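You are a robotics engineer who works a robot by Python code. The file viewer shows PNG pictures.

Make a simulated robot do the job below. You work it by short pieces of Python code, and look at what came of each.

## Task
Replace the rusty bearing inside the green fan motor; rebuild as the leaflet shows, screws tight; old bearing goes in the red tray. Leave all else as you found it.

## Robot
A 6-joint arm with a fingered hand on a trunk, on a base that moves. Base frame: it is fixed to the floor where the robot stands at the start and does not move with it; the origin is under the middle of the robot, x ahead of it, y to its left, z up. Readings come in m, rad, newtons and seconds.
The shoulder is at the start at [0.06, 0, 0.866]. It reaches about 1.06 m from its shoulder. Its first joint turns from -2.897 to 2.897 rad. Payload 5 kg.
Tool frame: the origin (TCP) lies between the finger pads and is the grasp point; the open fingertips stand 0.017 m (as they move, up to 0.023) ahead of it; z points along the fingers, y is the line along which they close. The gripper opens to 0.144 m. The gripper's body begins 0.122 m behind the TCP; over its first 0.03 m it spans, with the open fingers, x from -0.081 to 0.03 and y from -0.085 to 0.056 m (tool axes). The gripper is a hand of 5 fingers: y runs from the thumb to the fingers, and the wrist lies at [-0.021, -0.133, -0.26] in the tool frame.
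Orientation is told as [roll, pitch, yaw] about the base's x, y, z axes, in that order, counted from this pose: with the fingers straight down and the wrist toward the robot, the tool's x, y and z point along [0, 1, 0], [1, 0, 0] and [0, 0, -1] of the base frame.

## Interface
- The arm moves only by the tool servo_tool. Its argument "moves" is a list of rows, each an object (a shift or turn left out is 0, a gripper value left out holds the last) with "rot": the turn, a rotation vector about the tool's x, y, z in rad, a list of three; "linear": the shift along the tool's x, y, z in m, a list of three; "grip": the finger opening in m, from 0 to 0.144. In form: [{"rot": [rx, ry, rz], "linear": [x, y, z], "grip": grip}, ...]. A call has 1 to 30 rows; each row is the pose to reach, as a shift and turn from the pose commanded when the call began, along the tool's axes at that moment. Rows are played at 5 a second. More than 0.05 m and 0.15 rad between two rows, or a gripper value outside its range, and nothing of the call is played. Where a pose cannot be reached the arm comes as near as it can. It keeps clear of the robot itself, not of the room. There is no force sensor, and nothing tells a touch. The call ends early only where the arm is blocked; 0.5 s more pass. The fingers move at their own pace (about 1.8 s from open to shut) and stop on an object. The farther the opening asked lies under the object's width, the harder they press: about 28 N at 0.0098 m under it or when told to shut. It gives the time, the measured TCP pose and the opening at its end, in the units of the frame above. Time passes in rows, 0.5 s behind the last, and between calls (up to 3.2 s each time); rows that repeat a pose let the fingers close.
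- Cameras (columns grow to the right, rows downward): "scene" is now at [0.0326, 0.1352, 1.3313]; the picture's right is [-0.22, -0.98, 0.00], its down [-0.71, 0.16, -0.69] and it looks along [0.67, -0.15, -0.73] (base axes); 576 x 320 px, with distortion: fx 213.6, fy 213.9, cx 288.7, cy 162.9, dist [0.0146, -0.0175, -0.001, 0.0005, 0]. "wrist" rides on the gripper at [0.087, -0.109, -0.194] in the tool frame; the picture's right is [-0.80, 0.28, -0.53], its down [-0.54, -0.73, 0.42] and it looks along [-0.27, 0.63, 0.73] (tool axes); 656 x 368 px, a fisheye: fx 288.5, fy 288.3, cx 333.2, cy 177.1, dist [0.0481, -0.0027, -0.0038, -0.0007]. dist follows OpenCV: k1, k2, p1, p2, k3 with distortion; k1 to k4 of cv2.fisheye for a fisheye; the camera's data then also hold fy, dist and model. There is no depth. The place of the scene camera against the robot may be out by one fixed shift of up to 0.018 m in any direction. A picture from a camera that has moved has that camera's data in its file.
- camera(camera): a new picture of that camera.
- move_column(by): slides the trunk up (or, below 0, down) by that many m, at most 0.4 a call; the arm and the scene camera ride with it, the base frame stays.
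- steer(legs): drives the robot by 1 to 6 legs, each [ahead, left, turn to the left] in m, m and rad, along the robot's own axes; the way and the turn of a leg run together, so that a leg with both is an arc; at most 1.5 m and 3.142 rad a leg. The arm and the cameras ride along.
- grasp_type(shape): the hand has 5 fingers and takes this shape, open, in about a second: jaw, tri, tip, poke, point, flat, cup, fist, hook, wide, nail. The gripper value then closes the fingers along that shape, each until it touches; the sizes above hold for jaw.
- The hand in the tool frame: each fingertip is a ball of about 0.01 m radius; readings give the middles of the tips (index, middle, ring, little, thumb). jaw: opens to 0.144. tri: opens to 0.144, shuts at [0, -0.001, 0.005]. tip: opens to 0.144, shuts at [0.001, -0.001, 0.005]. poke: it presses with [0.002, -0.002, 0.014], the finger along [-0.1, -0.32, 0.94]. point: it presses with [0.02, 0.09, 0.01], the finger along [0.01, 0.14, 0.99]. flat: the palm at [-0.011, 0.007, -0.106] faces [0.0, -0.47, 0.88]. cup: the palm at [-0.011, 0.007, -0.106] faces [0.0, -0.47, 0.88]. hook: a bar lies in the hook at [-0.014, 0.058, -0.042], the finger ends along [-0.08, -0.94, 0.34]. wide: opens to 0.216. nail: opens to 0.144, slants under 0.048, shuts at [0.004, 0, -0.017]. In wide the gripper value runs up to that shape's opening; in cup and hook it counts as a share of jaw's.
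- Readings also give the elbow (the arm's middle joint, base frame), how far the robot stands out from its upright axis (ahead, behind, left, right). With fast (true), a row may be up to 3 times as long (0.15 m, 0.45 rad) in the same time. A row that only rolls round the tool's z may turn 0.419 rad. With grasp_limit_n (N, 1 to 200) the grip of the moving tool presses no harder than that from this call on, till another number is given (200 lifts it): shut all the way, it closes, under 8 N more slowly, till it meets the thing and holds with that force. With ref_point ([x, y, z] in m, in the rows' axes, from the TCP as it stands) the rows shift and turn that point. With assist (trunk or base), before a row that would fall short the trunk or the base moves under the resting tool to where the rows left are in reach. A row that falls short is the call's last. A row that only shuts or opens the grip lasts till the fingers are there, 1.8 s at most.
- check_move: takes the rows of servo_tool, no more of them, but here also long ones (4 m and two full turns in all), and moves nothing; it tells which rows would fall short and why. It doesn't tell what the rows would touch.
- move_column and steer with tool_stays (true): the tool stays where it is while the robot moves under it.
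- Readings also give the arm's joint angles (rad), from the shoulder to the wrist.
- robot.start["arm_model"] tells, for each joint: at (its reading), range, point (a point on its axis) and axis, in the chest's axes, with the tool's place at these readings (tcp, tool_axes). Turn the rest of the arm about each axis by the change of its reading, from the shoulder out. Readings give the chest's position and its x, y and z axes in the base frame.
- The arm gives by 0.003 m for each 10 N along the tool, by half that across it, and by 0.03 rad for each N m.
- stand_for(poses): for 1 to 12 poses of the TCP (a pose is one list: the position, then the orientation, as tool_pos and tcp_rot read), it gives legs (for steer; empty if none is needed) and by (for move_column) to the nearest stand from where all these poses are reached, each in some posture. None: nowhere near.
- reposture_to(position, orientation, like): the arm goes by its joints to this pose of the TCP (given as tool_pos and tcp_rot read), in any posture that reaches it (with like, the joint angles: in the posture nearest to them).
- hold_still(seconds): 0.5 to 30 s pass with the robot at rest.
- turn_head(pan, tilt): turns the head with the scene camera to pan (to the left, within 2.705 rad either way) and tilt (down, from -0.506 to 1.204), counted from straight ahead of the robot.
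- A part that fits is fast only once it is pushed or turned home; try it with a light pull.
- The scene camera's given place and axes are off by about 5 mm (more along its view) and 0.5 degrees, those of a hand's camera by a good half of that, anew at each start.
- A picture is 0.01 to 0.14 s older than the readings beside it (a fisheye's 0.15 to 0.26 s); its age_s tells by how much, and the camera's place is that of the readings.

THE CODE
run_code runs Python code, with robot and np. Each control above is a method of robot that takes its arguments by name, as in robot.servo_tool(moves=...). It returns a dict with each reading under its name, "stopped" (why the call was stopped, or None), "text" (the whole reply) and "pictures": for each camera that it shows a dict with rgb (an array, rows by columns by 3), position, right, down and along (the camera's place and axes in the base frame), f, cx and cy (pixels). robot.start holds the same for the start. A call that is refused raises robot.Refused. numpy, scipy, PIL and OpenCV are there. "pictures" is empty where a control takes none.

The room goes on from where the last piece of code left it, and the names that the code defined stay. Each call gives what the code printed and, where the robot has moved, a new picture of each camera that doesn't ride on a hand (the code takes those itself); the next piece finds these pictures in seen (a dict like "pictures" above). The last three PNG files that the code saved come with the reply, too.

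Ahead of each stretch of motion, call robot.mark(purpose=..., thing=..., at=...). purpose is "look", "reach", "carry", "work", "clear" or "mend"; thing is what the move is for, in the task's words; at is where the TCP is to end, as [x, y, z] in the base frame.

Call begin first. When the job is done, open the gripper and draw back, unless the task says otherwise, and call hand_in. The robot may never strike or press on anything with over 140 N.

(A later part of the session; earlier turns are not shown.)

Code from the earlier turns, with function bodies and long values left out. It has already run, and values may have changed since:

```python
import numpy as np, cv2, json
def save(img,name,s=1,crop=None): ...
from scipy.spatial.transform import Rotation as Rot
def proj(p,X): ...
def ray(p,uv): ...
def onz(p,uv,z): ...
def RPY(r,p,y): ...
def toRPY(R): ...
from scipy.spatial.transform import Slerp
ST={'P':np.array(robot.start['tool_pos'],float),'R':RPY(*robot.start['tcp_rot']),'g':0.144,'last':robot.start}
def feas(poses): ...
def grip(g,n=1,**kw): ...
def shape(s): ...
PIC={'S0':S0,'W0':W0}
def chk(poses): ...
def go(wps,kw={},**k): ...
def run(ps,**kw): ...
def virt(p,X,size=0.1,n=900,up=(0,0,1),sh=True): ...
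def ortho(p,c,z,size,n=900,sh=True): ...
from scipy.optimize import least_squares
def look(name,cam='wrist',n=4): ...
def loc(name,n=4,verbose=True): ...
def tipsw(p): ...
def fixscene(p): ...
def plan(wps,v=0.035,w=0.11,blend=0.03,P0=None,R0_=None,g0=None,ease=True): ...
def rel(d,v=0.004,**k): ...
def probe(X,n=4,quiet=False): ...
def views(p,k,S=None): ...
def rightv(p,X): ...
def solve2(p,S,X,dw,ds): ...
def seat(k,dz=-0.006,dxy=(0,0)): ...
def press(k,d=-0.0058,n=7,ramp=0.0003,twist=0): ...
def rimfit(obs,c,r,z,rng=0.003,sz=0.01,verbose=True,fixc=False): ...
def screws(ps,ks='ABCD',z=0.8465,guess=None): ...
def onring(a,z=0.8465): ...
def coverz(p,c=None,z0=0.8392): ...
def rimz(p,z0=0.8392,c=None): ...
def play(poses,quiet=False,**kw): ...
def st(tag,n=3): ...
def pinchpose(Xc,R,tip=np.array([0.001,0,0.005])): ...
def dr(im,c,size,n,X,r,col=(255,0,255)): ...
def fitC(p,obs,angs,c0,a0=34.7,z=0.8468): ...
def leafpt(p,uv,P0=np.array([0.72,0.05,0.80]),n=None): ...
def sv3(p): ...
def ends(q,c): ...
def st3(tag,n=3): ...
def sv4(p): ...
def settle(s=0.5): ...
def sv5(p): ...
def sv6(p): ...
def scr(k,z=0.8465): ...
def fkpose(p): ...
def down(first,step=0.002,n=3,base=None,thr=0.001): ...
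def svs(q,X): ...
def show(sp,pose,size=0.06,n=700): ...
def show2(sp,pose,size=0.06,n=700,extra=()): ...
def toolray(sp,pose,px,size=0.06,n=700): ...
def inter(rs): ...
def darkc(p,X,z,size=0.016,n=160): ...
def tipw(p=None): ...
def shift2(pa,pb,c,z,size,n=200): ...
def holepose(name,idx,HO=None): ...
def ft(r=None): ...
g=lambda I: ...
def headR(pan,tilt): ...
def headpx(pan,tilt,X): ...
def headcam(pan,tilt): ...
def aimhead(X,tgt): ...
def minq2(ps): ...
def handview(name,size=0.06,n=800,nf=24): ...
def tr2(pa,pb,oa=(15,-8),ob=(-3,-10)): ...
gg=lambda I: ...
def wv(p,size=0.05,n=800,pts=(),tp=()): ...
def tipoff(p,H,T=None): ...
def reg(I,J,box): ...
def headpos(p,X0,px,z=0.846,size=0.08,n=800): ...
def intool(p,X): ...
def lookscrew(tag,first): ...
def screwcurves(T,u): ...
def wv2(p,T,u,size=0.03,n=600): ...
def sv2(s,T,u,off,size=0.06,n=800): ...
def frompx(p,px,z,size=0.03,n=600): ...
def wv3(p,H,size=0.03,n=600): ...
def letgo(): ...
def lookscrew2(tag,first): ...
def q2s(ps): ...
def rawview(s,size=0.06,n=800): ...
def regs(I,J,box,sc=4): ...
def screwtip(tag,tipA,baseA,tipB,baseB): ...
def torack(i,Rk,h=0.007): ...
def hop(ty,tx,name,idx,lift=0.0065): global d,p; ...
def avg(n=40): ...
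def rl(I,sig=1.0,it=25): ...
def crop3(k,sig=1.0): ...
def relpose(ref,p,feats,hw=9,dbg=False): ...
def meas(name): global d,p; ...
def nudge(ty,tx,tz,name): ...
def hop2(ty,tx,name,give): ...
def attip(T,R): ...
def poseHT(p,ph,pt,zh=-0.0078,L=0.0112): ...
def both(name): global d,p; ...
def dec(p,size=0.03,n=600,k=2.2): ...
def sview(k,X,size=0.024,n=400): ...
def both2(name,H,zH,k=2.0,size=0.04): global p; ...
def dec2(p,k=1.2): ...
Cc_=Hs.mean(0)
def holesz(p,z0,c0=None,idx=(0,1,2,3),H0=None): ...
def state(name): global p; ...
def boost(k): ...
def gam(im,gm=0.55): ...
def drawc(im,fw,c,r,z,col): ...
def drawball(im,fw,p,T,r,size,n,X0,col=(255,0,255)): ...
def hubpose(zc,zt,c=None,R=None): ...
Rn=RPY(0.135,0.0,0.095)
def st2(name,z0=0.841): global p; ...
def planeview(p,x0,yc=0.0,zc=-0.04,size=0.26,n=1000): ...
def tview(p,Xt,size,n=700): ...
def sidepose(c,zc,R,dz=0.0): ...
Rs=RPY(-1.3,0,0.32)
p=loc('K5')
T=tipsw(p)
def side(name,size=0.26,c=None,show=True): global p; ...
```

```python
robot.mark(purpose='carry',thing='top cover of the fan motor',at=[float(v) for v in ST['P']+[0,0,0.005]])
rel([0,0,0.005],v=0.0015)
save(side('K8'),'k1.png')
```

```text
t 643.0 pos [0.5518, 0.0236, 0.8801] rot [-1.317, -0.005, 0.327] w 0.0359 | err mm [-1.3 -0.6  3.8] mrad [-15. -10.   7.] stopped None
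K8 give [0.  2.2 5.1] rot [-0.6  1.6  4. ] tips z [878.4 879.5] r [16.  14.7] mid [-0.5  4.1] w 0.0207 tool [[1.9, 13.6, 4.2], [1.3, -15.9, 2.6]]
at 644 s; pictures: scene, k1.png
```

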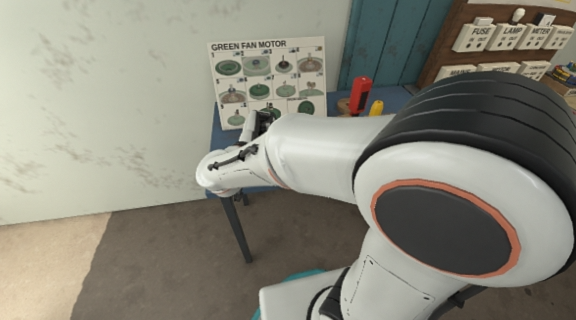

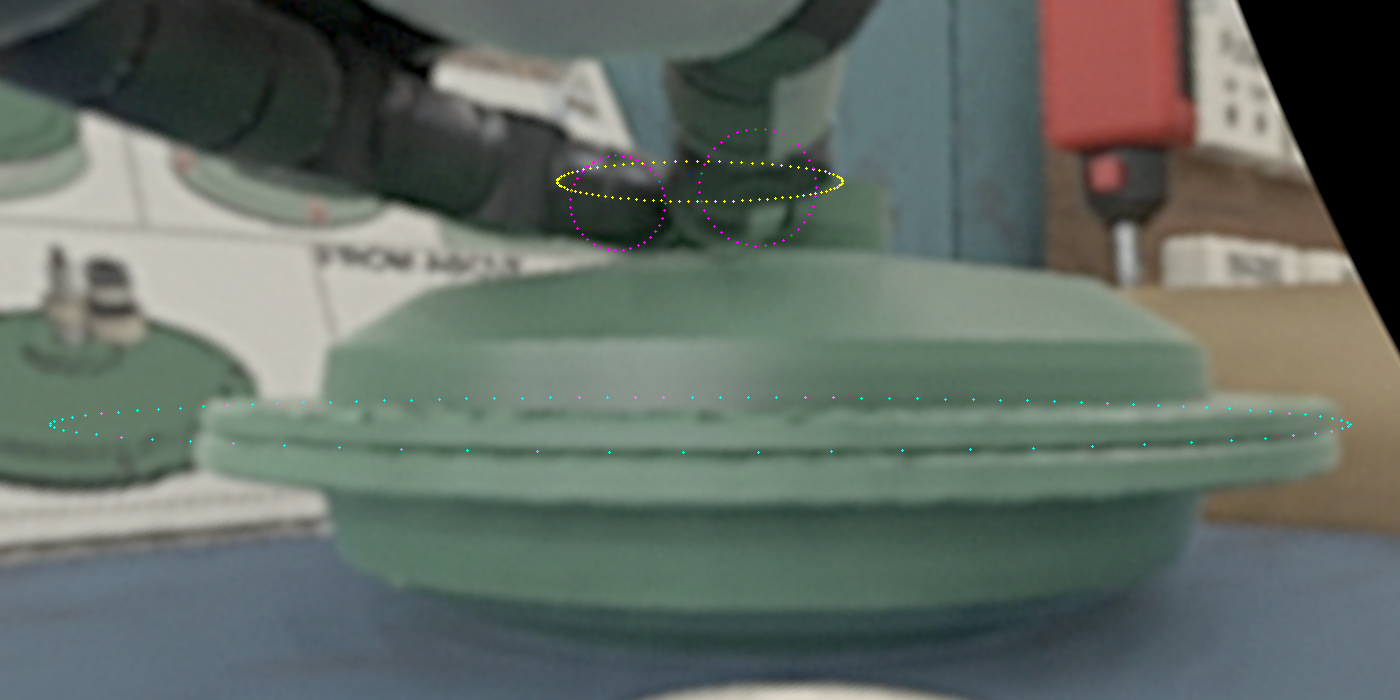

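```python
def sidefit(p,c0,size=0.3,n=1500,plot=None):
    """centre of the dome wall (r .087) and hub from their silhouettes"""
    im,b,fw=virt(p,(c0[0],c0[1],0.845),size,n)
    return im,b,fw
def tang(p,uvL,uvR,r):
    dl=ray(p,uvL)[0][:2];dr=ray(p,uvR)[0][:2];dl/=np.linalg.norm(dl);dr/=np.linalg.norm(dr)
    m=dl+dr;m/=np.linalg.norm(m);ha=np.arccos(dl@dr)/2
    return p['position'][:2]+m*r/np.sin(ha)
for k,L,Rr,Lh,Rh_ in (('K6',(191,385),(1197,385),(552,210),(836,210)),('K7',(191,385),(1198,385),None,None),('K8',(324,385),(1208,385),None,(887,215))):
    p_=PIC[k];im,b,fw=virt(p_,(Cc_[0],Cc_[1],0.86),0.26,1400)
    print(k,tang(p_,b(L[0],L[1]+400),b(Rr[0],Rr[1]+400),0.087))
    if Lh: print('  hub',tang(p_,b(Lh[0],Lh[1]+400),b(Rh_[0],Rh_[1]+400),0.0265))
    print('  tips',np.round(tipsw(p_)[[0,4]],4).tolist())
for k in PIC:
    p_=PIC[k]
    if k[0]=='W' and 'tips' in p_ and p_['tips'] is not None:
        t=np.array(p_['tips'])
        if t[0,1]<0.03 and t[1,2]>-0.02 and k[1:].isdigit() and (int(k[1:])<22 or int(k[1:])>74) or k=='Wt': print(k,np.round(t[[0,1,4]]*1000,1).tolist())
```

```text
K6 [0.5549 0.019 ]
  hub [0.5551 0.019 ]
  tips [[0.5962, 0.0319, 0.8748], [0.512, 0.006, 0.875]]
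K7 [0.5546 0.0191]
  tips [[0.5849, 0.0299, 0.8761], [0.5207, 0.0088, 0.8772]]
K8 [ 0.5654 -0.0108]
  tips [[0.5671, 0.0273, 0.8784], [0.5387, 0.0193, 0.8795]]
W4 [[13.0, 19.9, 6.5], [-12.5, 17.8, 4.9], [0.0, -20.8, 3.5]]
W5 [[13.7, 19.3, 5.7], [-12.5, 17.8, 4.9], [0.0, -20.8, 3.5]]
W6 [[12.6, 20.2, 7.0], [-12.5, 17.8, 4.9], [1.2, -20.5, 3.7]]
W10 [[12.1, 16.5, 4.9], [-12.7, 18.2, 3.5], [0.2, -17.7, 3.2]]
W11 [[12.1, 16.5, 4.9], [-12.6, 17.6, 5.0], [0.3, -17.3, 2.9]]
W12 [[13.5, 16.6, 5.3], [-12.6, 17.6, 5.0], [-0.1, -18.2, 3.5]]
W16 [[12.2, 28.1, 5.4], [-13.2, 27.5, 4.8], [0.4, -29.0, 3.4]]
W17 [[12.4, 27.8, 4.5], [-12.4, 27.5, 6.0], [1.1, -29.5, 4.0]]
W18 [[12.4, 27.8, 4.5], [-11.7, 28.3, 6.1], [0.5, -28.5, 4.3]]
W19 [[12.4, 27.8, 4.5], [-11.7, 28.3, 6.1], [0.5, -28.5, 4.3]]
W20 [[12.4, 27.8, 4.5], [-11.7, 28.3, 6.1], [0.5, -28.5, 4.3]]
W21 [[12.4, 27.8, 4.5], [-11.7, 28.3, 6.1], [0.5, -28.5, 4.3]]
W75 [[13.7, 29.6, 5.5], [-13.4, 31.2, 5.3], [-0.7, -34.6, 4.0]]
Wt [[10.6, 8.0, 5.1], [-13.7, -2.5, -1.8], [1.8, 4.0, -0.5]]
at 644 s; pictures: none, as the robot has not moved
```

```python
ims=[]
for k in ['W82','W84','W85','W86']:
    p_=PIC[k];im,b,fw=virt(p_,(0.545,-0.06,0.86),0.28,1400);ims.append(gam(im,0.65)[480:880])
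save(np.vstack(ims),'k1.png')
```

```text
at 644 s; pictures: k1.png
```

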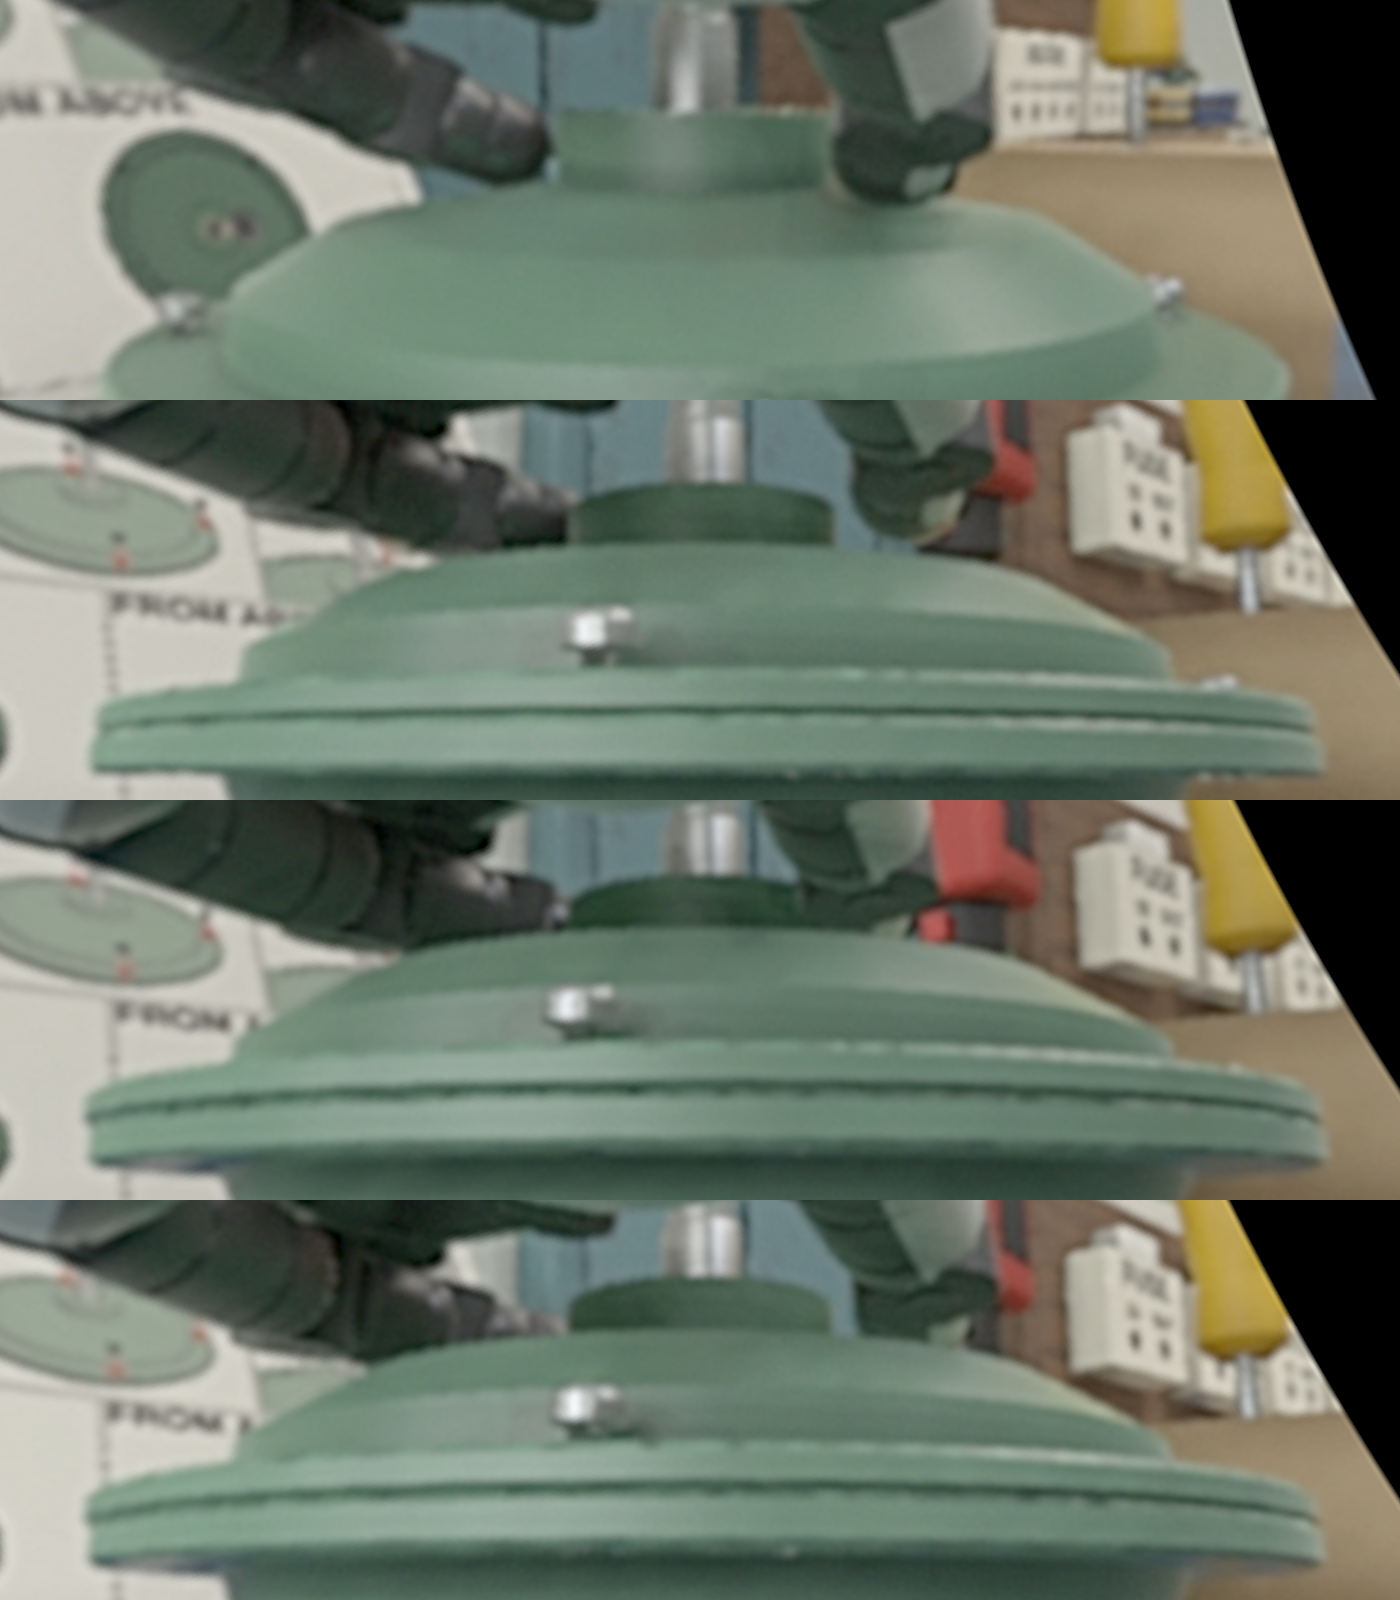

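```python
for i,(k,L,Rr) in enumerate((('W82',(222,335),(1163,320)),('W84',(238,670),(1171,668)),('W85',(233,1058),(1173,1050)),('W86',(237,1460),(1169,1452)))):
    p_=PIC[k];im,b,fw=virt(p_,(0.545,-0.06,0.86),0.28,1400)
    c=tang(p_,b(L[0],L[1]-400*i+480),b(Rr[0],Rr[1]-400*i+480),0.087)
    T=tipsw(p_)[[0,4]];a=p_['pose'][1][:2,2];a=a/np.linalg.norm(a)
    print(k,c,'depth of hub centre behind tips',np.round((T[:,:2]-c)@a*1000,1),'r',np.round(np.linalg.norm(T[:,:2]-c,axis=1)*1000,1),'z',np.round(T[:,2]*1000,1))
p_=PIC['W81'];im,b,fw=virt(p_,(0.555,-0.035,0.86),0.26,1100)
c=tang(p_,b(241,400+250),b(1008,410+250),0.087);T=tipsw(p_)[[0,4]];a=p_['pose'][1][:2,2];a=a/np.linalg.norm(a)
print('W81',c,np.round((T[:,:2]-c)@a*1000,1),'r',np.round(np.linalg.norm(T[:,:2]-c,axis=1)*1000,1),'z',np.round(T[:,2]*1000,1))
```

```text
W82 [ 0.5435 -0.0552] depth of hub centre behind tips [-4.5 -5.1] r [39.5 43.1] z [875.3 875.3]
W84 [ 0.5467 -0.0629] depth of hub centre behind tips [6.8 4.9] r [41.9 43. ] z [885.1 885.1]
W85 [ 0.5456 -0.0615] depth of hub centre behind tips [7.9 6.4] r [28.5 31.8] z [880.7 882.1]
W86 [ 0.5467 -0.0626] depth of hub centre behind tips [4.7 4.1] r [42.5 45.3] z [878.6 879.1]
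W81 [ 0.5434 -0.0465] [-16.4 -17.9] r [33.4 35.5] z [878.9 879.8]
at 644 s; pictures: none, as the robot has not moved
```

```python
Cc_=np.array([0.5654,-0.0108])
a_=Rs[:2,2]/np.linalg.norm(Rs[:2,2])
Pg=sidepose(Cc_+0.008*a_,0.875,Rs)+[0.0,-0.0001,-0.0048]
robot.mark(purpose='mend',thing='top cover of the fan motor',at=[float(v) for v in Pg])
go([(ST['P']+[0,0.002,0],Rs,0.068,0.0005),(Pg+[0,0,0.003],Rs,0.068,0.01),(Pg,Rs,0.068,0.003)],blend=0.004)
save(side('K9'),'k1.png')
```

```text
t 647.7 pos [0.5656, -0.0156, 0.8752] rot [-1.303, -0.002, 0.32] w 0.067 | err mm [-0.8 -1.7  3.7] mrad [-2. -3. -0.] stopped None
K9 give [-0.1 -1.   3.9] rot [-1.9 -2.5  1.1] tips z [874.2 875. ] r [45.  46.7] mid [ 2.2 -9.6] w 0.0669 tool [[-0.3, 44.3, 5.9], [-1.1, -45.2, 5.4]]
at 648 s; pictures: scene, k1.png
```

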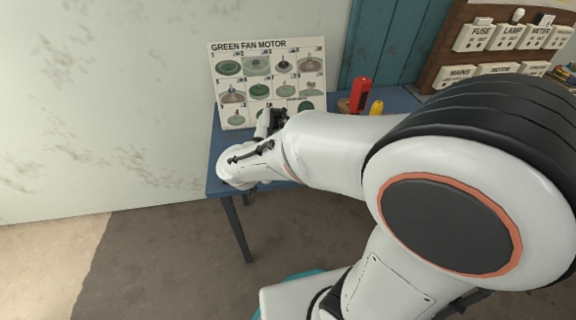

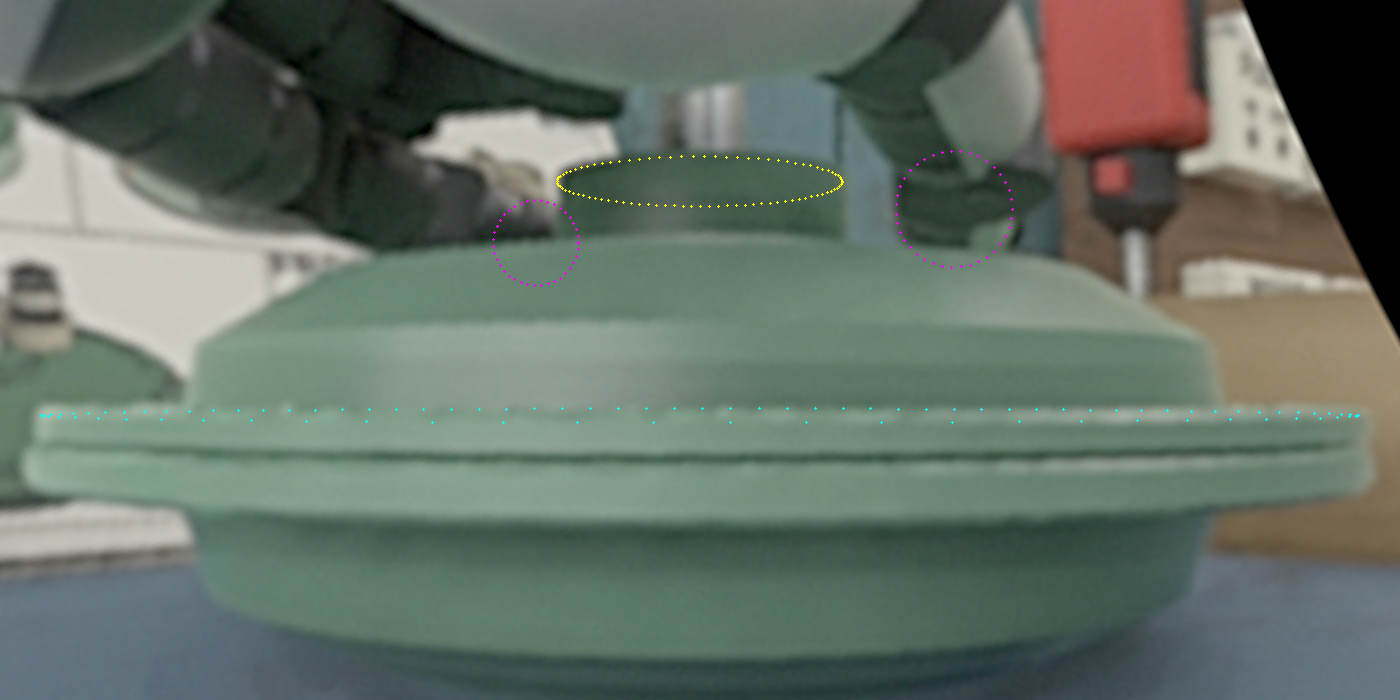

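```python
im,b,fw=virt(p,(Cc_[0],Cc_[1],0.86),0.26,1400)
c=tang(p,b(192,785),b(1219,785),0.087);print(c,(tipsw(p)[[0,4],:2]-c)@a_)
grip(0.03,n=2,grasp_limit_n=200)
save(side('K10'),'k1.png');print((tipsw(p)[[0,4],:2]-c)@a_)
```

```text
[ 0.5634 -0.0102] [0.0111 0.011 ]
t 649.1 pos [0.5653, -0.0162, 0.8785] rot [-1.303, -0.011, 0.317] w 0.0462 | err mm [-1.1 -2.3  7. ] mrad [  1. -11.  -3.] stopped None
K10 give [ 2.1 -5.3  7.6] rot [  5.7 -10.1   1.5] tips z [877.2 881.4] r [26.5 29.7] mid [  2.2 -12.7] w 0.0375 tool [[1.0, 22.9, 4.4], [-3.5, -27.2, 2.8]]
[0.0141 0.0138]
at 650 s; pictures: scene, k1.png
```

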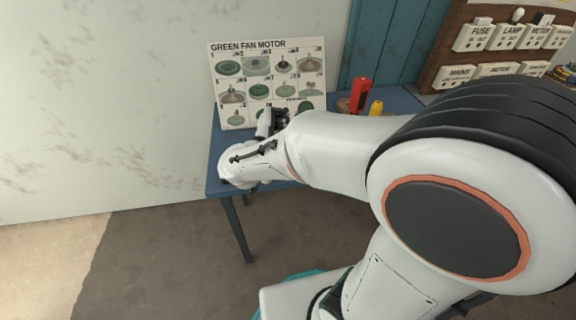

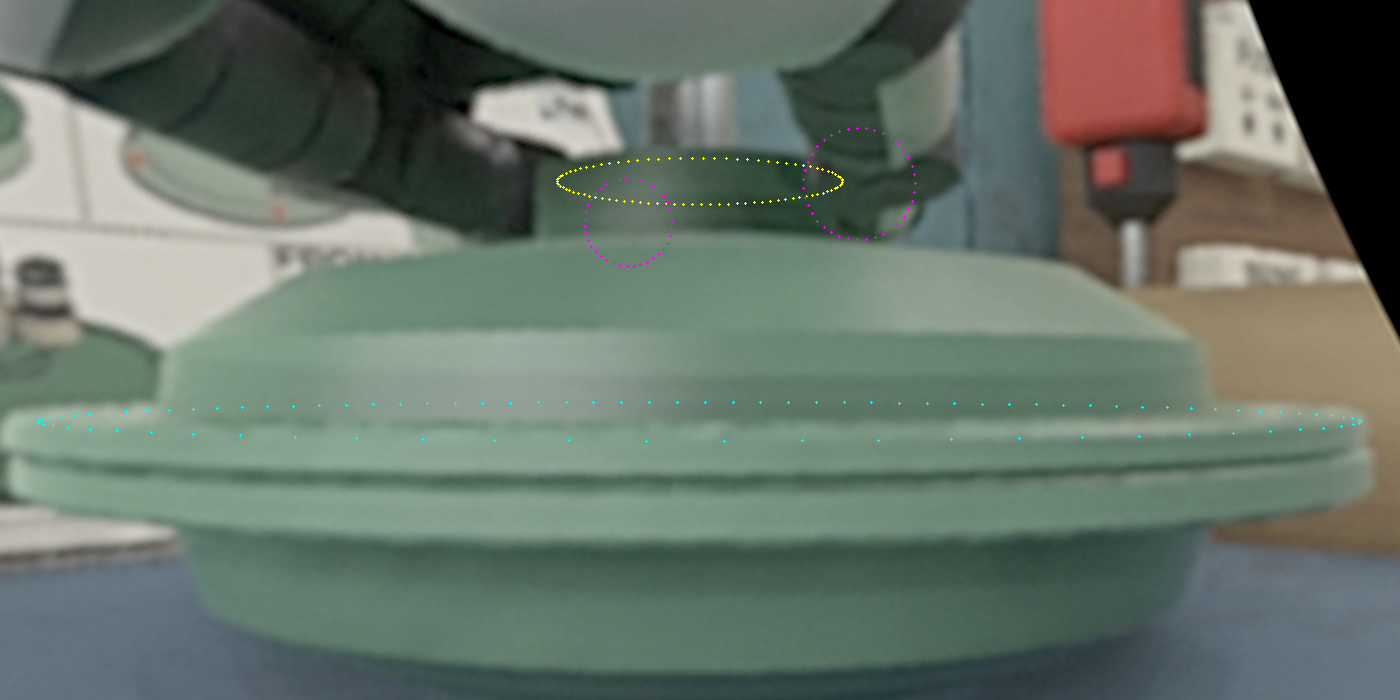

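```python
im,b,fw=virt(p,(Cc_[0],Cc_[1],0.86),0.26,1400)
c=tang(p,b(157,790),b(1213,790),0.087);T=tipsw(p)[[0,4]];print(c,(T[:,:2]-c)@a_,np.linalg.norm(T[:,:2]-c,axis=1))
save(side('K11',c=c),'k1.png');T=tipsw(p)[[0,4]];print((T[:,:2]-c)@a_)
save(gam(p['rgb'],0.6),'k2.png',2)
```

```text
[ 0.5622 -0.0047] [0.0196 0.0194] [0.0313 0.0323]
K11 give [ 1.1 -5.2  6.6] rot [ 0.5 -8.8  3.7] tips z [876.7 880.6] r [31.1 32.8] mid [  5.  -18.4] w 0.036 tool [[0.6, 24.1, 4.1], [-3.5, -27.2, 2.8]]
[0.019  0.0191]
at 650 s; pictures: scene, k1.png, k2.png
```

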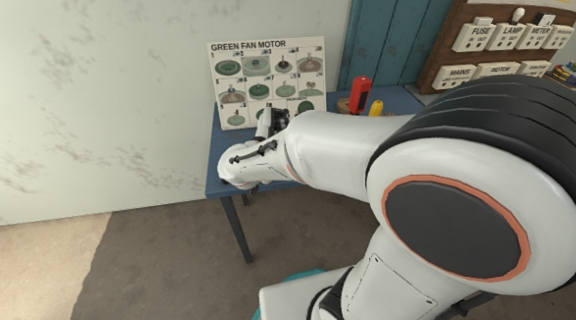

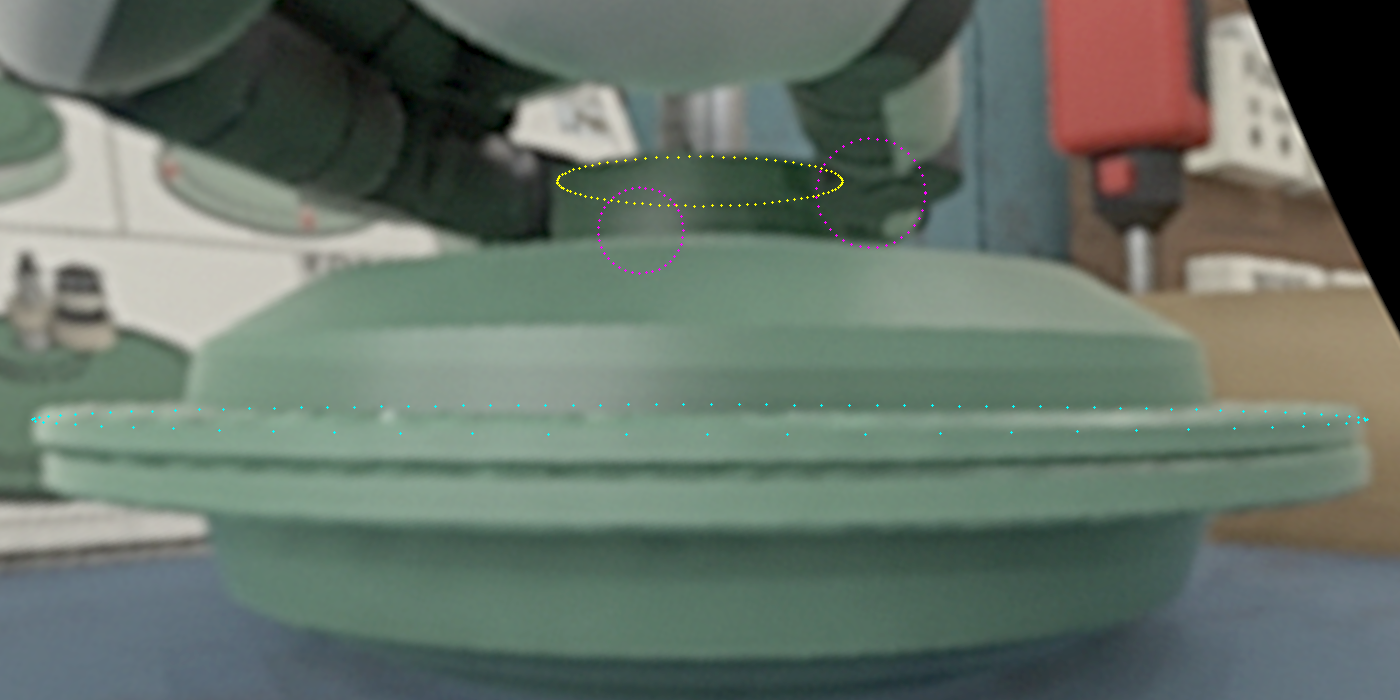

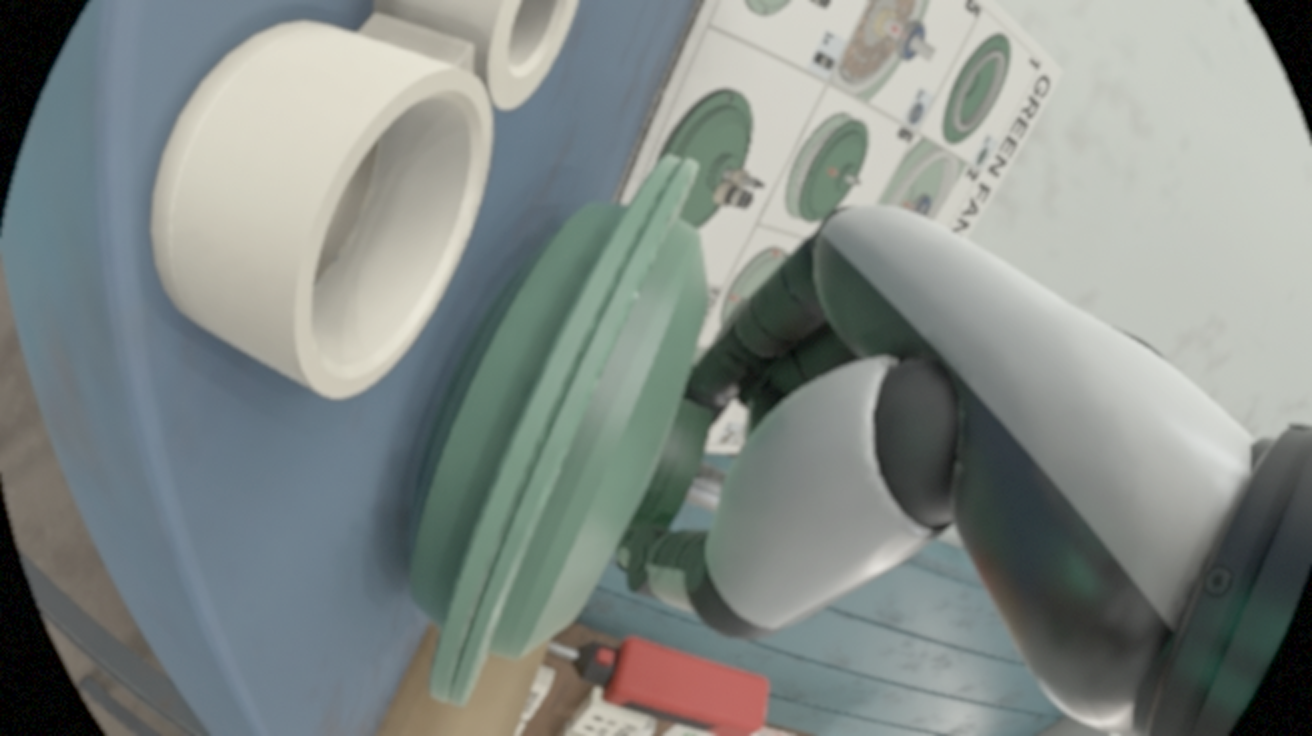

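```python
def toolray(p,uv):
    P,Rt=p['pose'] if 'pose' in p else p['raw']
    return Rt.T@(p['position']-P),Rt.T@ray(p,uv)[0]
for k,xy in (('H1',(233,345)),('W87',(240,346))):
    p_=PIC[k];t=p_['tips'][4];im,fw,b=tview(p_,t+[0,0,-0.025],0.11,600)
    o,d=toolray(p_,b(*xy))
    for x0 in (0.009,0.011,0.013,0.015):
        X=o+d*(x0+t[0]-o[0])/d[0];v=X-t;print(k,x0,np.round(v*1000,1),'len %.1f slant out %.1f'%(np.hypot(v[1],v[2])*1e3,np.degrees(np.arctan2(v[1],-v[2]))))
ims=[]
for k in ['J1','K2','K5']:
    p_=PIC[k];t=p_['tips'][4];im,fw,b=tview(p_,t+[0,0,-0.02],0.09,600)
    q=fw(t)[0].astype(int);cv2.drawMarker(im,tuple(q),(255,0,255),0,12)
    for a in np.radians(np.arange(-40,81,20)):
        q=fw(t+[0.013,0,0]+0.032*np.array([0,-np.sin(a),-np.cos(a)]))[0].astype(int);cv2.circle(im,tuple(q),2,(255,255,0),-1);cv2.putText(im,'%d'%round(np.degrees(a)),tuple(q),0,0.45,(255,255,0),1)
    ims.append(im)
save(np.hstack(ims),'k1.png')
ims=[]
for k in ['H1','W87','W80']:
    p_=PIC[k];t=p_['tips'][4];im,fw,b=tview(p_,t+[0,0,-0.02],0.09,600)
    q=fw(t)[0].astype(int);cv2.drawMarker(im,tuple(q),(255,0,255),0,12)
    for a in np.radians(np.arange(-40,41,10)):
        q=fw(t+[0.013,0,0]+0.032*np.array([0,-np.sin(a),-np.cos(a)]))[0].astype(int);cv2.circle(im,tuple(q),2,(255,255,0),-1);cv2.putText(im,'%d'%round(np.degrees(a)),tuple(q),0,0.45,(255,255,0),1)
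    ims.append(im)
save(np.hstack(ims),'k2.png')
```

```text
H1 0.009 [  9.   10.4 -18.2] len 21.0 slant out 29.7
H1 0.011 [ 11.    9.6 -22.8] len 24.7 slant out 22.8
H1 0.013 [ 13.    8.7 -27.3] len 28.6 slant out 17.7
H1 0.015 [ 15.    7.8 -31.8] len 32.7 slant out 13.9
W87 0.009 [  9.    9.1 -18.7] len 20.7 slant out 25.9
W87 0.011 [ 11.    8.2 -23.1] len 24.5 slant out 19.6
W87 0.013 [ 13.    7.4 -27.6] len 28.6 slant out 15.1
W87 0.015 [ 15.    6.6 -32. ] len 32.7 slant out 11.7
at 650 s; pictures: k1.png, k2.png
```

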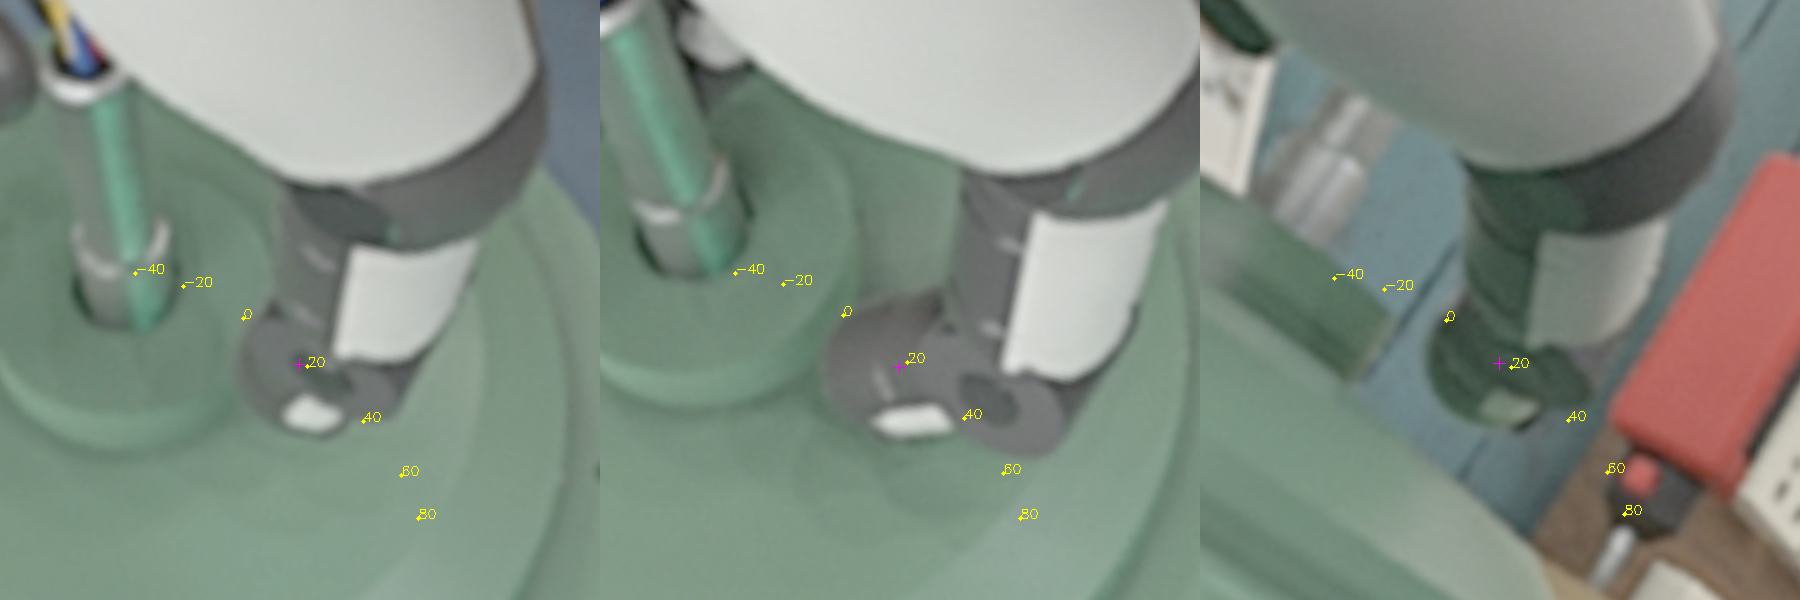

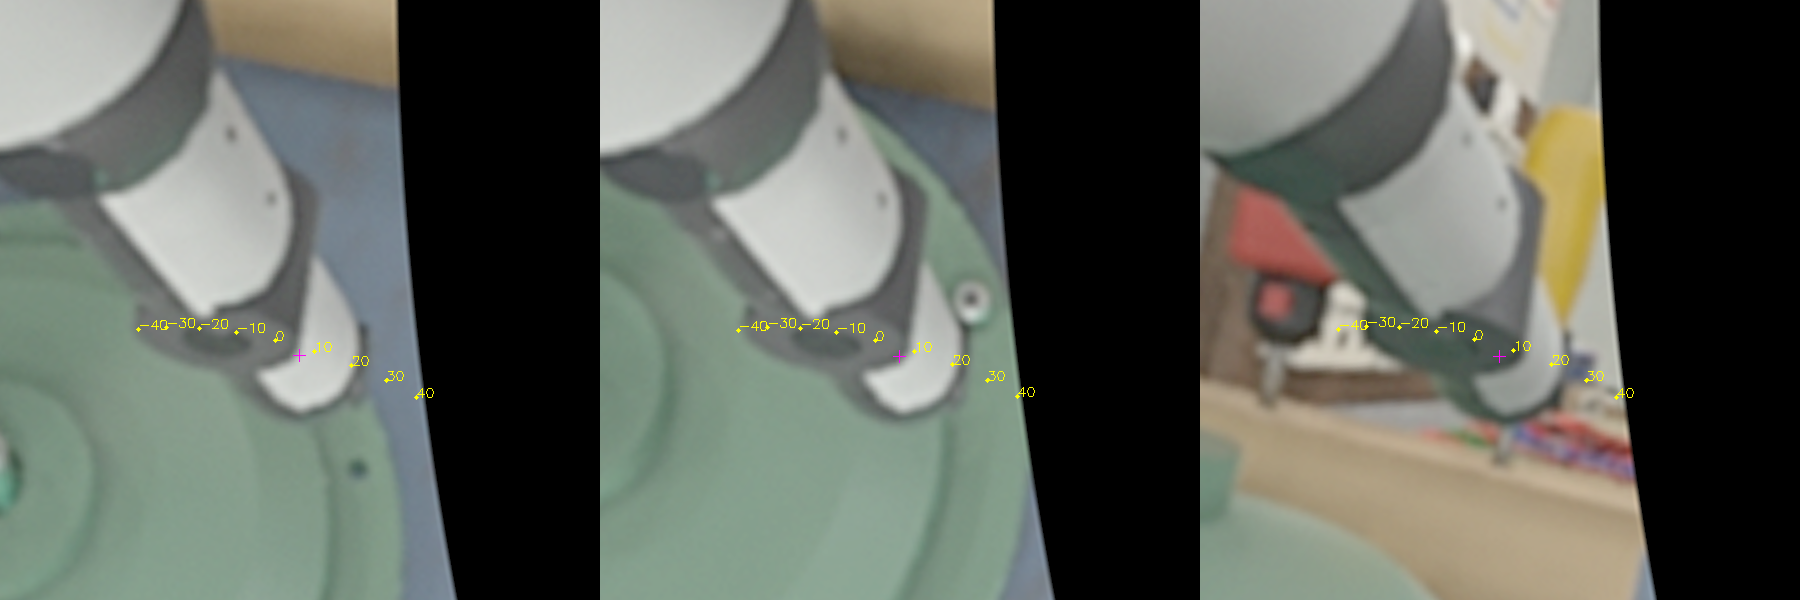

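```python
def handpts(g_,shp='tip'):
    """spheres (x,y,z,r) of the hand in the tool frame"""
    h=g_/2+0.0105;S=[]
    def seg(a,b,r,n=4):
        for u in np.linspace(0,1,n): S.append(np.r_[np.array(a)*(1-u)+np.array(b)*u,r])
    si=np.radians(35-0.5*(g_*1000-53)*0.85);st=np.radians(25-0.5*(g_*1000-63))
    def finger(x0,x1,tip,s,r=0.0095):
        dip=tip+0.024*np.array([0,np.sin(s),-np.cos(s)]);mcp=np.array([x1,0.042,-0.092])
        d=dip-mcp;L=np.linalg.norm(d[1:]);a=(0.047**2-0.030**2+L*L)/(2*L);hh=np.sqrt(max(0.047**2-a*a,0))
        pip=mcp+d*a/L+hh*np.array([0,d[2],-d[1]])/L
        seg(tip,dip,r,3);seg(dip,pip,0.0105,3);seg(pip,mcp,0.0115,4)
    finger(0,0.017,np.array([{'tip':0.0,'tri':0.012}[shp],h,0.005]),si)
    if shp=='tri': finger(0,-0.008,np.array([-0.012,h,0.005]),si)
    for x,dz in ([(-0.012,0)] if shp=='tip' else [])+[(-0.036,-0.011),(-0.056,-0.021)]:
        seg((x,0.042,-0.092+dz),(x,0.035,-0.047+dz),0.011);seg((x,0.035,-0.047+dz),(x,0.008,-0.048+dz),0.0105,3);seg((x,0.008,-0.048+dz),(x,-0.005,-0.067+dz),0.009,2)
    tt=np.array([0,-h,0.004]);ip=tt+0.032*np.array([0,-np.sin(st),-np.cos(st)])
    seg(tt,ip,0.011,4);seg(ip,(0,-0.045,-0.10),0.015,4);S.append([0,-0.04,-0.115,0.032])
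    for x in (-0.06,-0.035,-0.01,0.012):
        for y,z in ((0.03,-0.118),(0.0,-0.135),(-0.03,-0.155),(-0.06,-0.175)): S.append([x,y,z,0.022])
    S+=[[0.087,-0.109,-0.2,0.028],[0.04,-0.11,-0.21,0.03],[-0.021,-0.095,-0.2,0.05],[-0.021,-0.133,-0.26,0.065]]
    return np.array(S)
def dcyl(X,c,r,z0,z1):
    dr=np.hypot(X[:,0]-c[0],X[:,1]-c[1])-r;dz=np.maximum(z0-X[:,2],X[:,2]-z1)
    return np.where((dr<0)&(dz<0),np.maximum(dr,dz),np.hypot(np.maximum(dr,0),np.maximum(dz,0)))
def dbox(X,lo,hi):
    d=np.maximum(np.array(lo)-X,X-np.array(hi));return np.where((d<0).all(1),d.max(1),np.linalg.norm(np.maximum(d,0),axis=1))
OBS={'shaft':lambda X:dcyl(X,Cc_,0.007,0.88,0.96),'dome':lambda X:np.minimum(dcyl(X,Cc_,0.087,0.8,0.852),dcyl(X,Cc_,0.066,0.8,0.864)),'flange':lambda X:dcyl(X,Cc_,0.1074,0.828,0.84),
 'table':lambda X:dbox(X,(0.42,-0.7,0.77),(0.9,0.296,0.8)),'cap':lambda X:dcyl(X,(0.466,0.237),0.0135,0.8,0.86),'clip':lambda X:np.minimum(dcyl(X,(0.47,0.139),0.012,0.8,0.82),dcyl(X,(0.447,0.117),0.018,0.8,0.825)),
 'block':lambda X:dbox(X,(0.45,-0.26,0.8),(0.625,-0.17,0.872)),'red':lambda X:dcyl(X,(0.5808,-0.2158),0.025,0.87,1.026),'yel':lambda X:dcyl(X,(0.495,-0.228),0.014,0.87,0.998),
 'leaf':lambda X:np.where((X[:,1]<0.27)&(X[:,1]>-0.21)&(X[:,2]<1.12),(0.715+0.043*(X[:,1]-0.03)+0.55*(X[:,2]-0.8)-X[:,0])*0.876,0.1)}
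def clear(ps,shp='tip',skip=()):
    g_=ST['g'];out={}
    for i,(P,R,gg) in enumerate(ps):
        g_=g_ if gg is None else gg;S=handpts(g_,shp);X=P+S[:,:3]@R.T
        for k,f in OBS.items():
            if k in skip: continue
            d=f(X)-S[:,3];j=d.argmin()
            if k not in out or d[j]<out[k][0]: out[k]=(d[j],i,np.round(S[j,:3]*1000).astype(int).tolist())
    print('; '.join('%s %.0f mm@%d %s'%(k,v[0]*1e3,v[1],v[2]) for k,v in out.items() if v[0]<0.04))
Cc_=np.array([0.5622,-0.0047])
def rimpose(c,psi=-np.pi/2,roll=0.5,zi=0.8765,zt=0.828,ri=0.0345,rt=0.118):
    u=np.array([np.cos(psi),np.sin(psi),0]);c=np.r_[c[:2],0]
    I=c+ri*u+[0,0,zi];T=c-rt*u+[0,0,zt];th=np.arctan2(zi-zt,ri+rt)
    R=RPY(roll,-th,psi);R=R@Rot.from_rotvec([-0.012,0,0]).as_matrix()
    return (I+T)/2-R@np.array([0.0005,-0.0005,0.004]),R,np.linalg.norm(I-T)
Pb,Rb,Lb=rimpose(Cc_);print(Pb,toRPY(Rb),Lb)
for t in ([0.001,0.0795,0.005],[0,-0.0805,0.003]): print(Pb+Rb@np.array(t))
clear([(Pb,Rb,0.144)])
top=np.array([0.55,0.05,1.0])
wps=[(ST['P']+[0,0.003,0.003],Rs,0.07,0.001),(ST['P']+[0,0.012,0.05],Rs,0.07),(top,Slerp([0,1],Rot.from_matrix([Rs,Rb]))(0.45).as_matrix(),0.1),(Pb+[0,0,0.10],Rb,0.144),(Pb+[0,0,0.035],Rb,0.144,0.02)]
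ps=plan(wps,w=0.13);f=feas(ps);print(len(ps),f,minq2(ps));clear(ps[6:]);print(chk([ps[int(round(i))] for i in np.linspace(0,len(ps)-1,30)])['text'][:100])
ps2=plan([(Pb,Rb),(Pb+[0,0,0.135],Rb),(Pb+[0.04,0.25,0.135],Rb),(Pb+[0.04,0.25,-0.035],Rb)],P0=ps[-1][0],R0_=Rb);print(feas(ps+ps2),minq2(ps+ps2))
```

```text
[0.5598 0.0376 0.8555] [ 0.5019 -0.3184 -1.5769] 0.16002656029547094
[ 0.5627 -0.0391  0.8767]
[0.5617 0.1132 0.8278]
shaft 2 mm@0 [7, 65, -48]; dome 4 mm@0 [0, 82, 5]; flange 1 mm@0 [0, -82, 4]; table 15 mm@0 [0, -82, 4]
28 (np.float64(6.62413290160707e-06), np.float64(0.12177879490152782), np.float64(0.1343759946913219), array([-0.5782,  0.0233,  0.    ,  2.0499, -1.6061,  1.7344,  2.088 ])) -0.09016616019406438
shaft 2 mm@20 [7, 65, -48]; dome 23 mm@21 [0, -82, 4]; flange 14 mm@21 [0, -82, 4]
every row is in reach
fingertips at the last pose, as now bent (base frame): [[0.561, 0.013, 0.896],
(np.float64(9.33761985412432e-06), np.float64(0.06482268536749453), np.float64(0.1343759946913219), array([-0.8831,  0.6249,  0.    ,  1.3992, -1.6472,  2.0959,  2.0102])) -0.09016616019406438
at 650 s; pictures: scene
```

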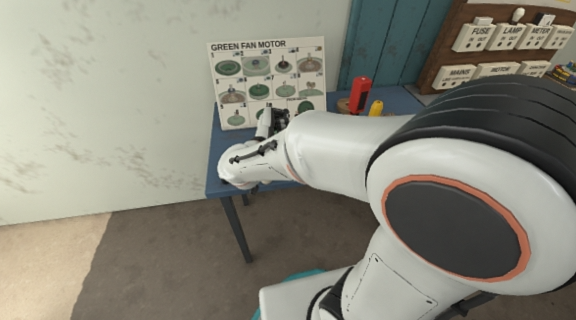

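```python
Pb,Rb,Lb=rimpose(Cc_,roll=0.58)
wps=[(ST['P']+[0,0.003,0.003],Rs,0.07,0.001),(ST['P']+[0,0.012,0.05],Rs,0.07),(top,Slerp([0,1],Rot.from_matrix([Rs,Rb]))(0.45).as_matrix(),0.1),(Pb+[0,0,0.11],Rb,0.144),(Pb+[0,0,0.06],Rb,0.144,0.02)]
ps=plan(wps,w=0.13);clear(ps[6:])
robot.mark(purpose='mend',thing='top cover of the fan motor',at=[float(v) for v in Pb])
run(ps)
settle();p=loc('K12');s=fixscene(look('sK12','scene',16));T=tipsw(p);print(T[[0,4]])
save(gam(p['rgb'],0.7),'k1.png',2)
im,b,fw=virt(s,ST['P']+[0,0,0.02],0.36,1000);save(gam(im,0.7),'k2.png')
```

```text
shaft 9 mm@21 [3, 73, -34]; dome 36 mm@21 [0, -82, 4]; flange 37 mm@21 [0, -82, 4]
t 656.4 pos [0.5581, 0.0358, 0.9165] rot [0.582, -0.322, -1.58] w 0.1421 | err mm [-1.5 -1.8  1.2] mrad [-4.  0. -2.] stopped None
K12 61 pose [0.5591 0.0369 0.9153] [ 0.5821 -0.3191 -1.5778] vs cmd [-0.5 -0.6 -0. ] [-1.1  0.1 -0.1]
[[ 0.5609 -0.0411  0.9371]
 [ 0.5618  0.1149  0.8862]]
at 657 s; pictures: scene, k1.png, k2.png
```

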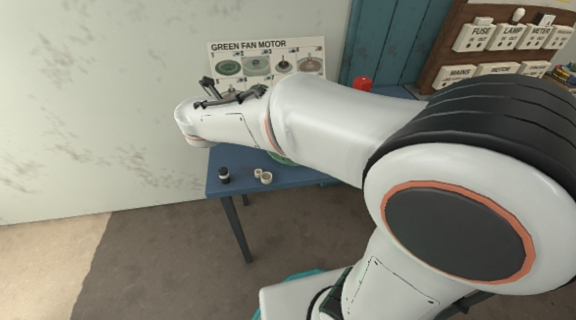

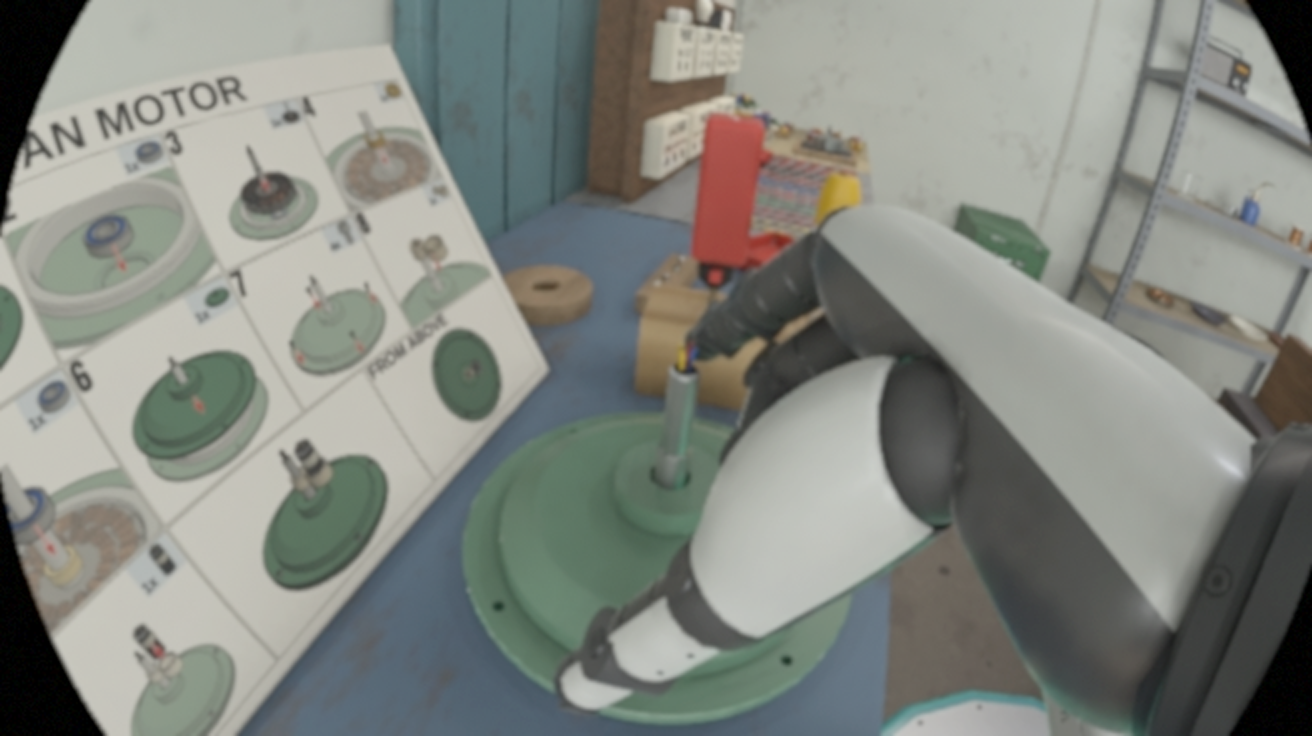

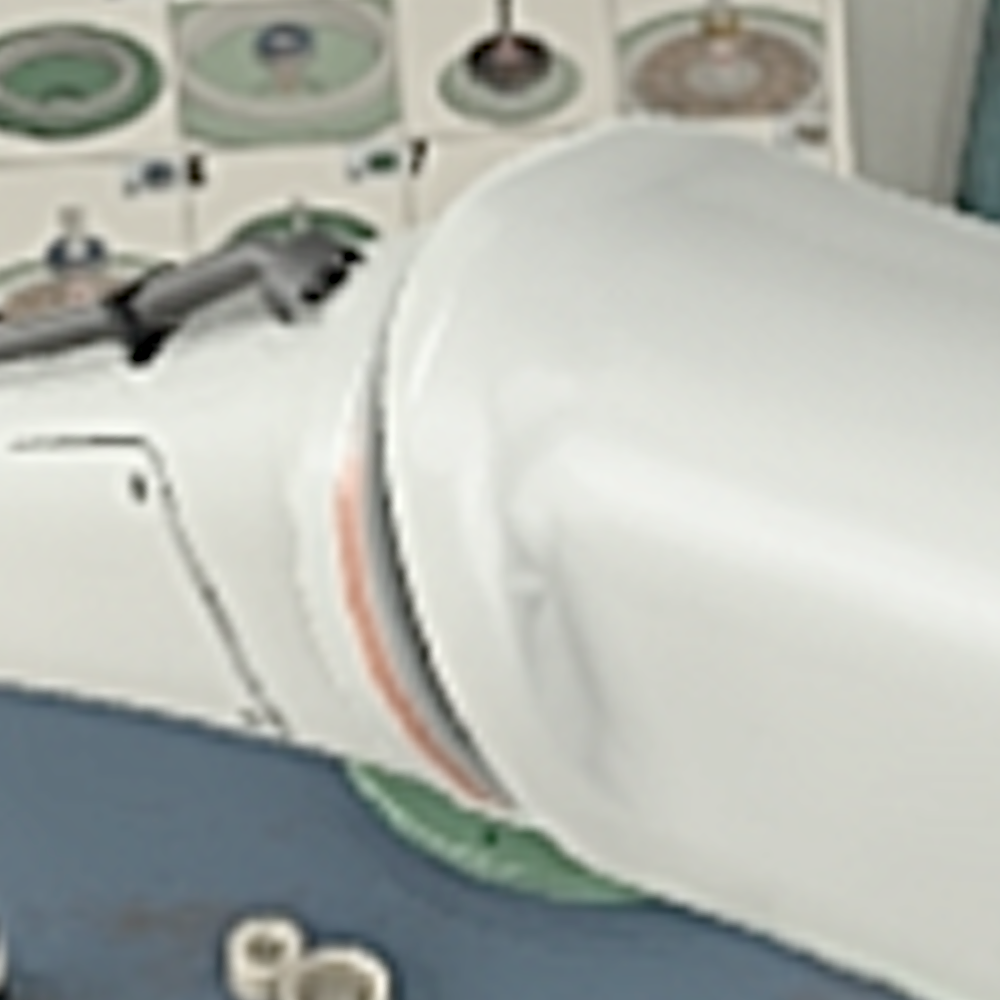

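```python
def fitcover(p,c0,az0,z0=0.8392,idx=(0,1,2,3),freez=False,win=0.016):
    H=lambda c,az,z:np.array([[c[0]+0.097*np.cos(az+i*np.pi/2),c[1]+0.097*np.sin(az+i*np.pi/2),z] for i in idx])
    X=np.array([darkc(p,h,z0,win) for h in H(c0,az0,z0)]);uv=proj(p,X)
    s_=least_squares(lambda d:np.r_[(proj(p,H(d[:2],d[2],d[3]))-uv).ravel(),0 if freez else (d[3]-z0)*1e4],np.r_[c0,az0,z0],x_scale=[1e-3,1e-3,1e-2,1e-3])
    return s_.x,np.round(s_.fun,1)
for uv in ((249,302.5),(393,330),(286.5,215)):
    X=onz(p,uv,0.8392)[0];d=X[:2]-Cc_;print(X,np.hypot(*d),np.degrees(np.arctan2(d[1],d[0])))
im,b=ortho(p,Cc_,0.8392,0.26,1000);save(gam(im,0.7),'k1.png')
```

```text
[0.6226 0.0706 0.8392] 0.0965941391233286 51.25928187125498
[0.4855 0.0554 0.8392] 0.09743154964814604 141.91229599771683
[ 0.6394 -0.0669  0.8392] 0.09912893388034236 -38.88772412776413
at 657 s; pictures: k1.png
```

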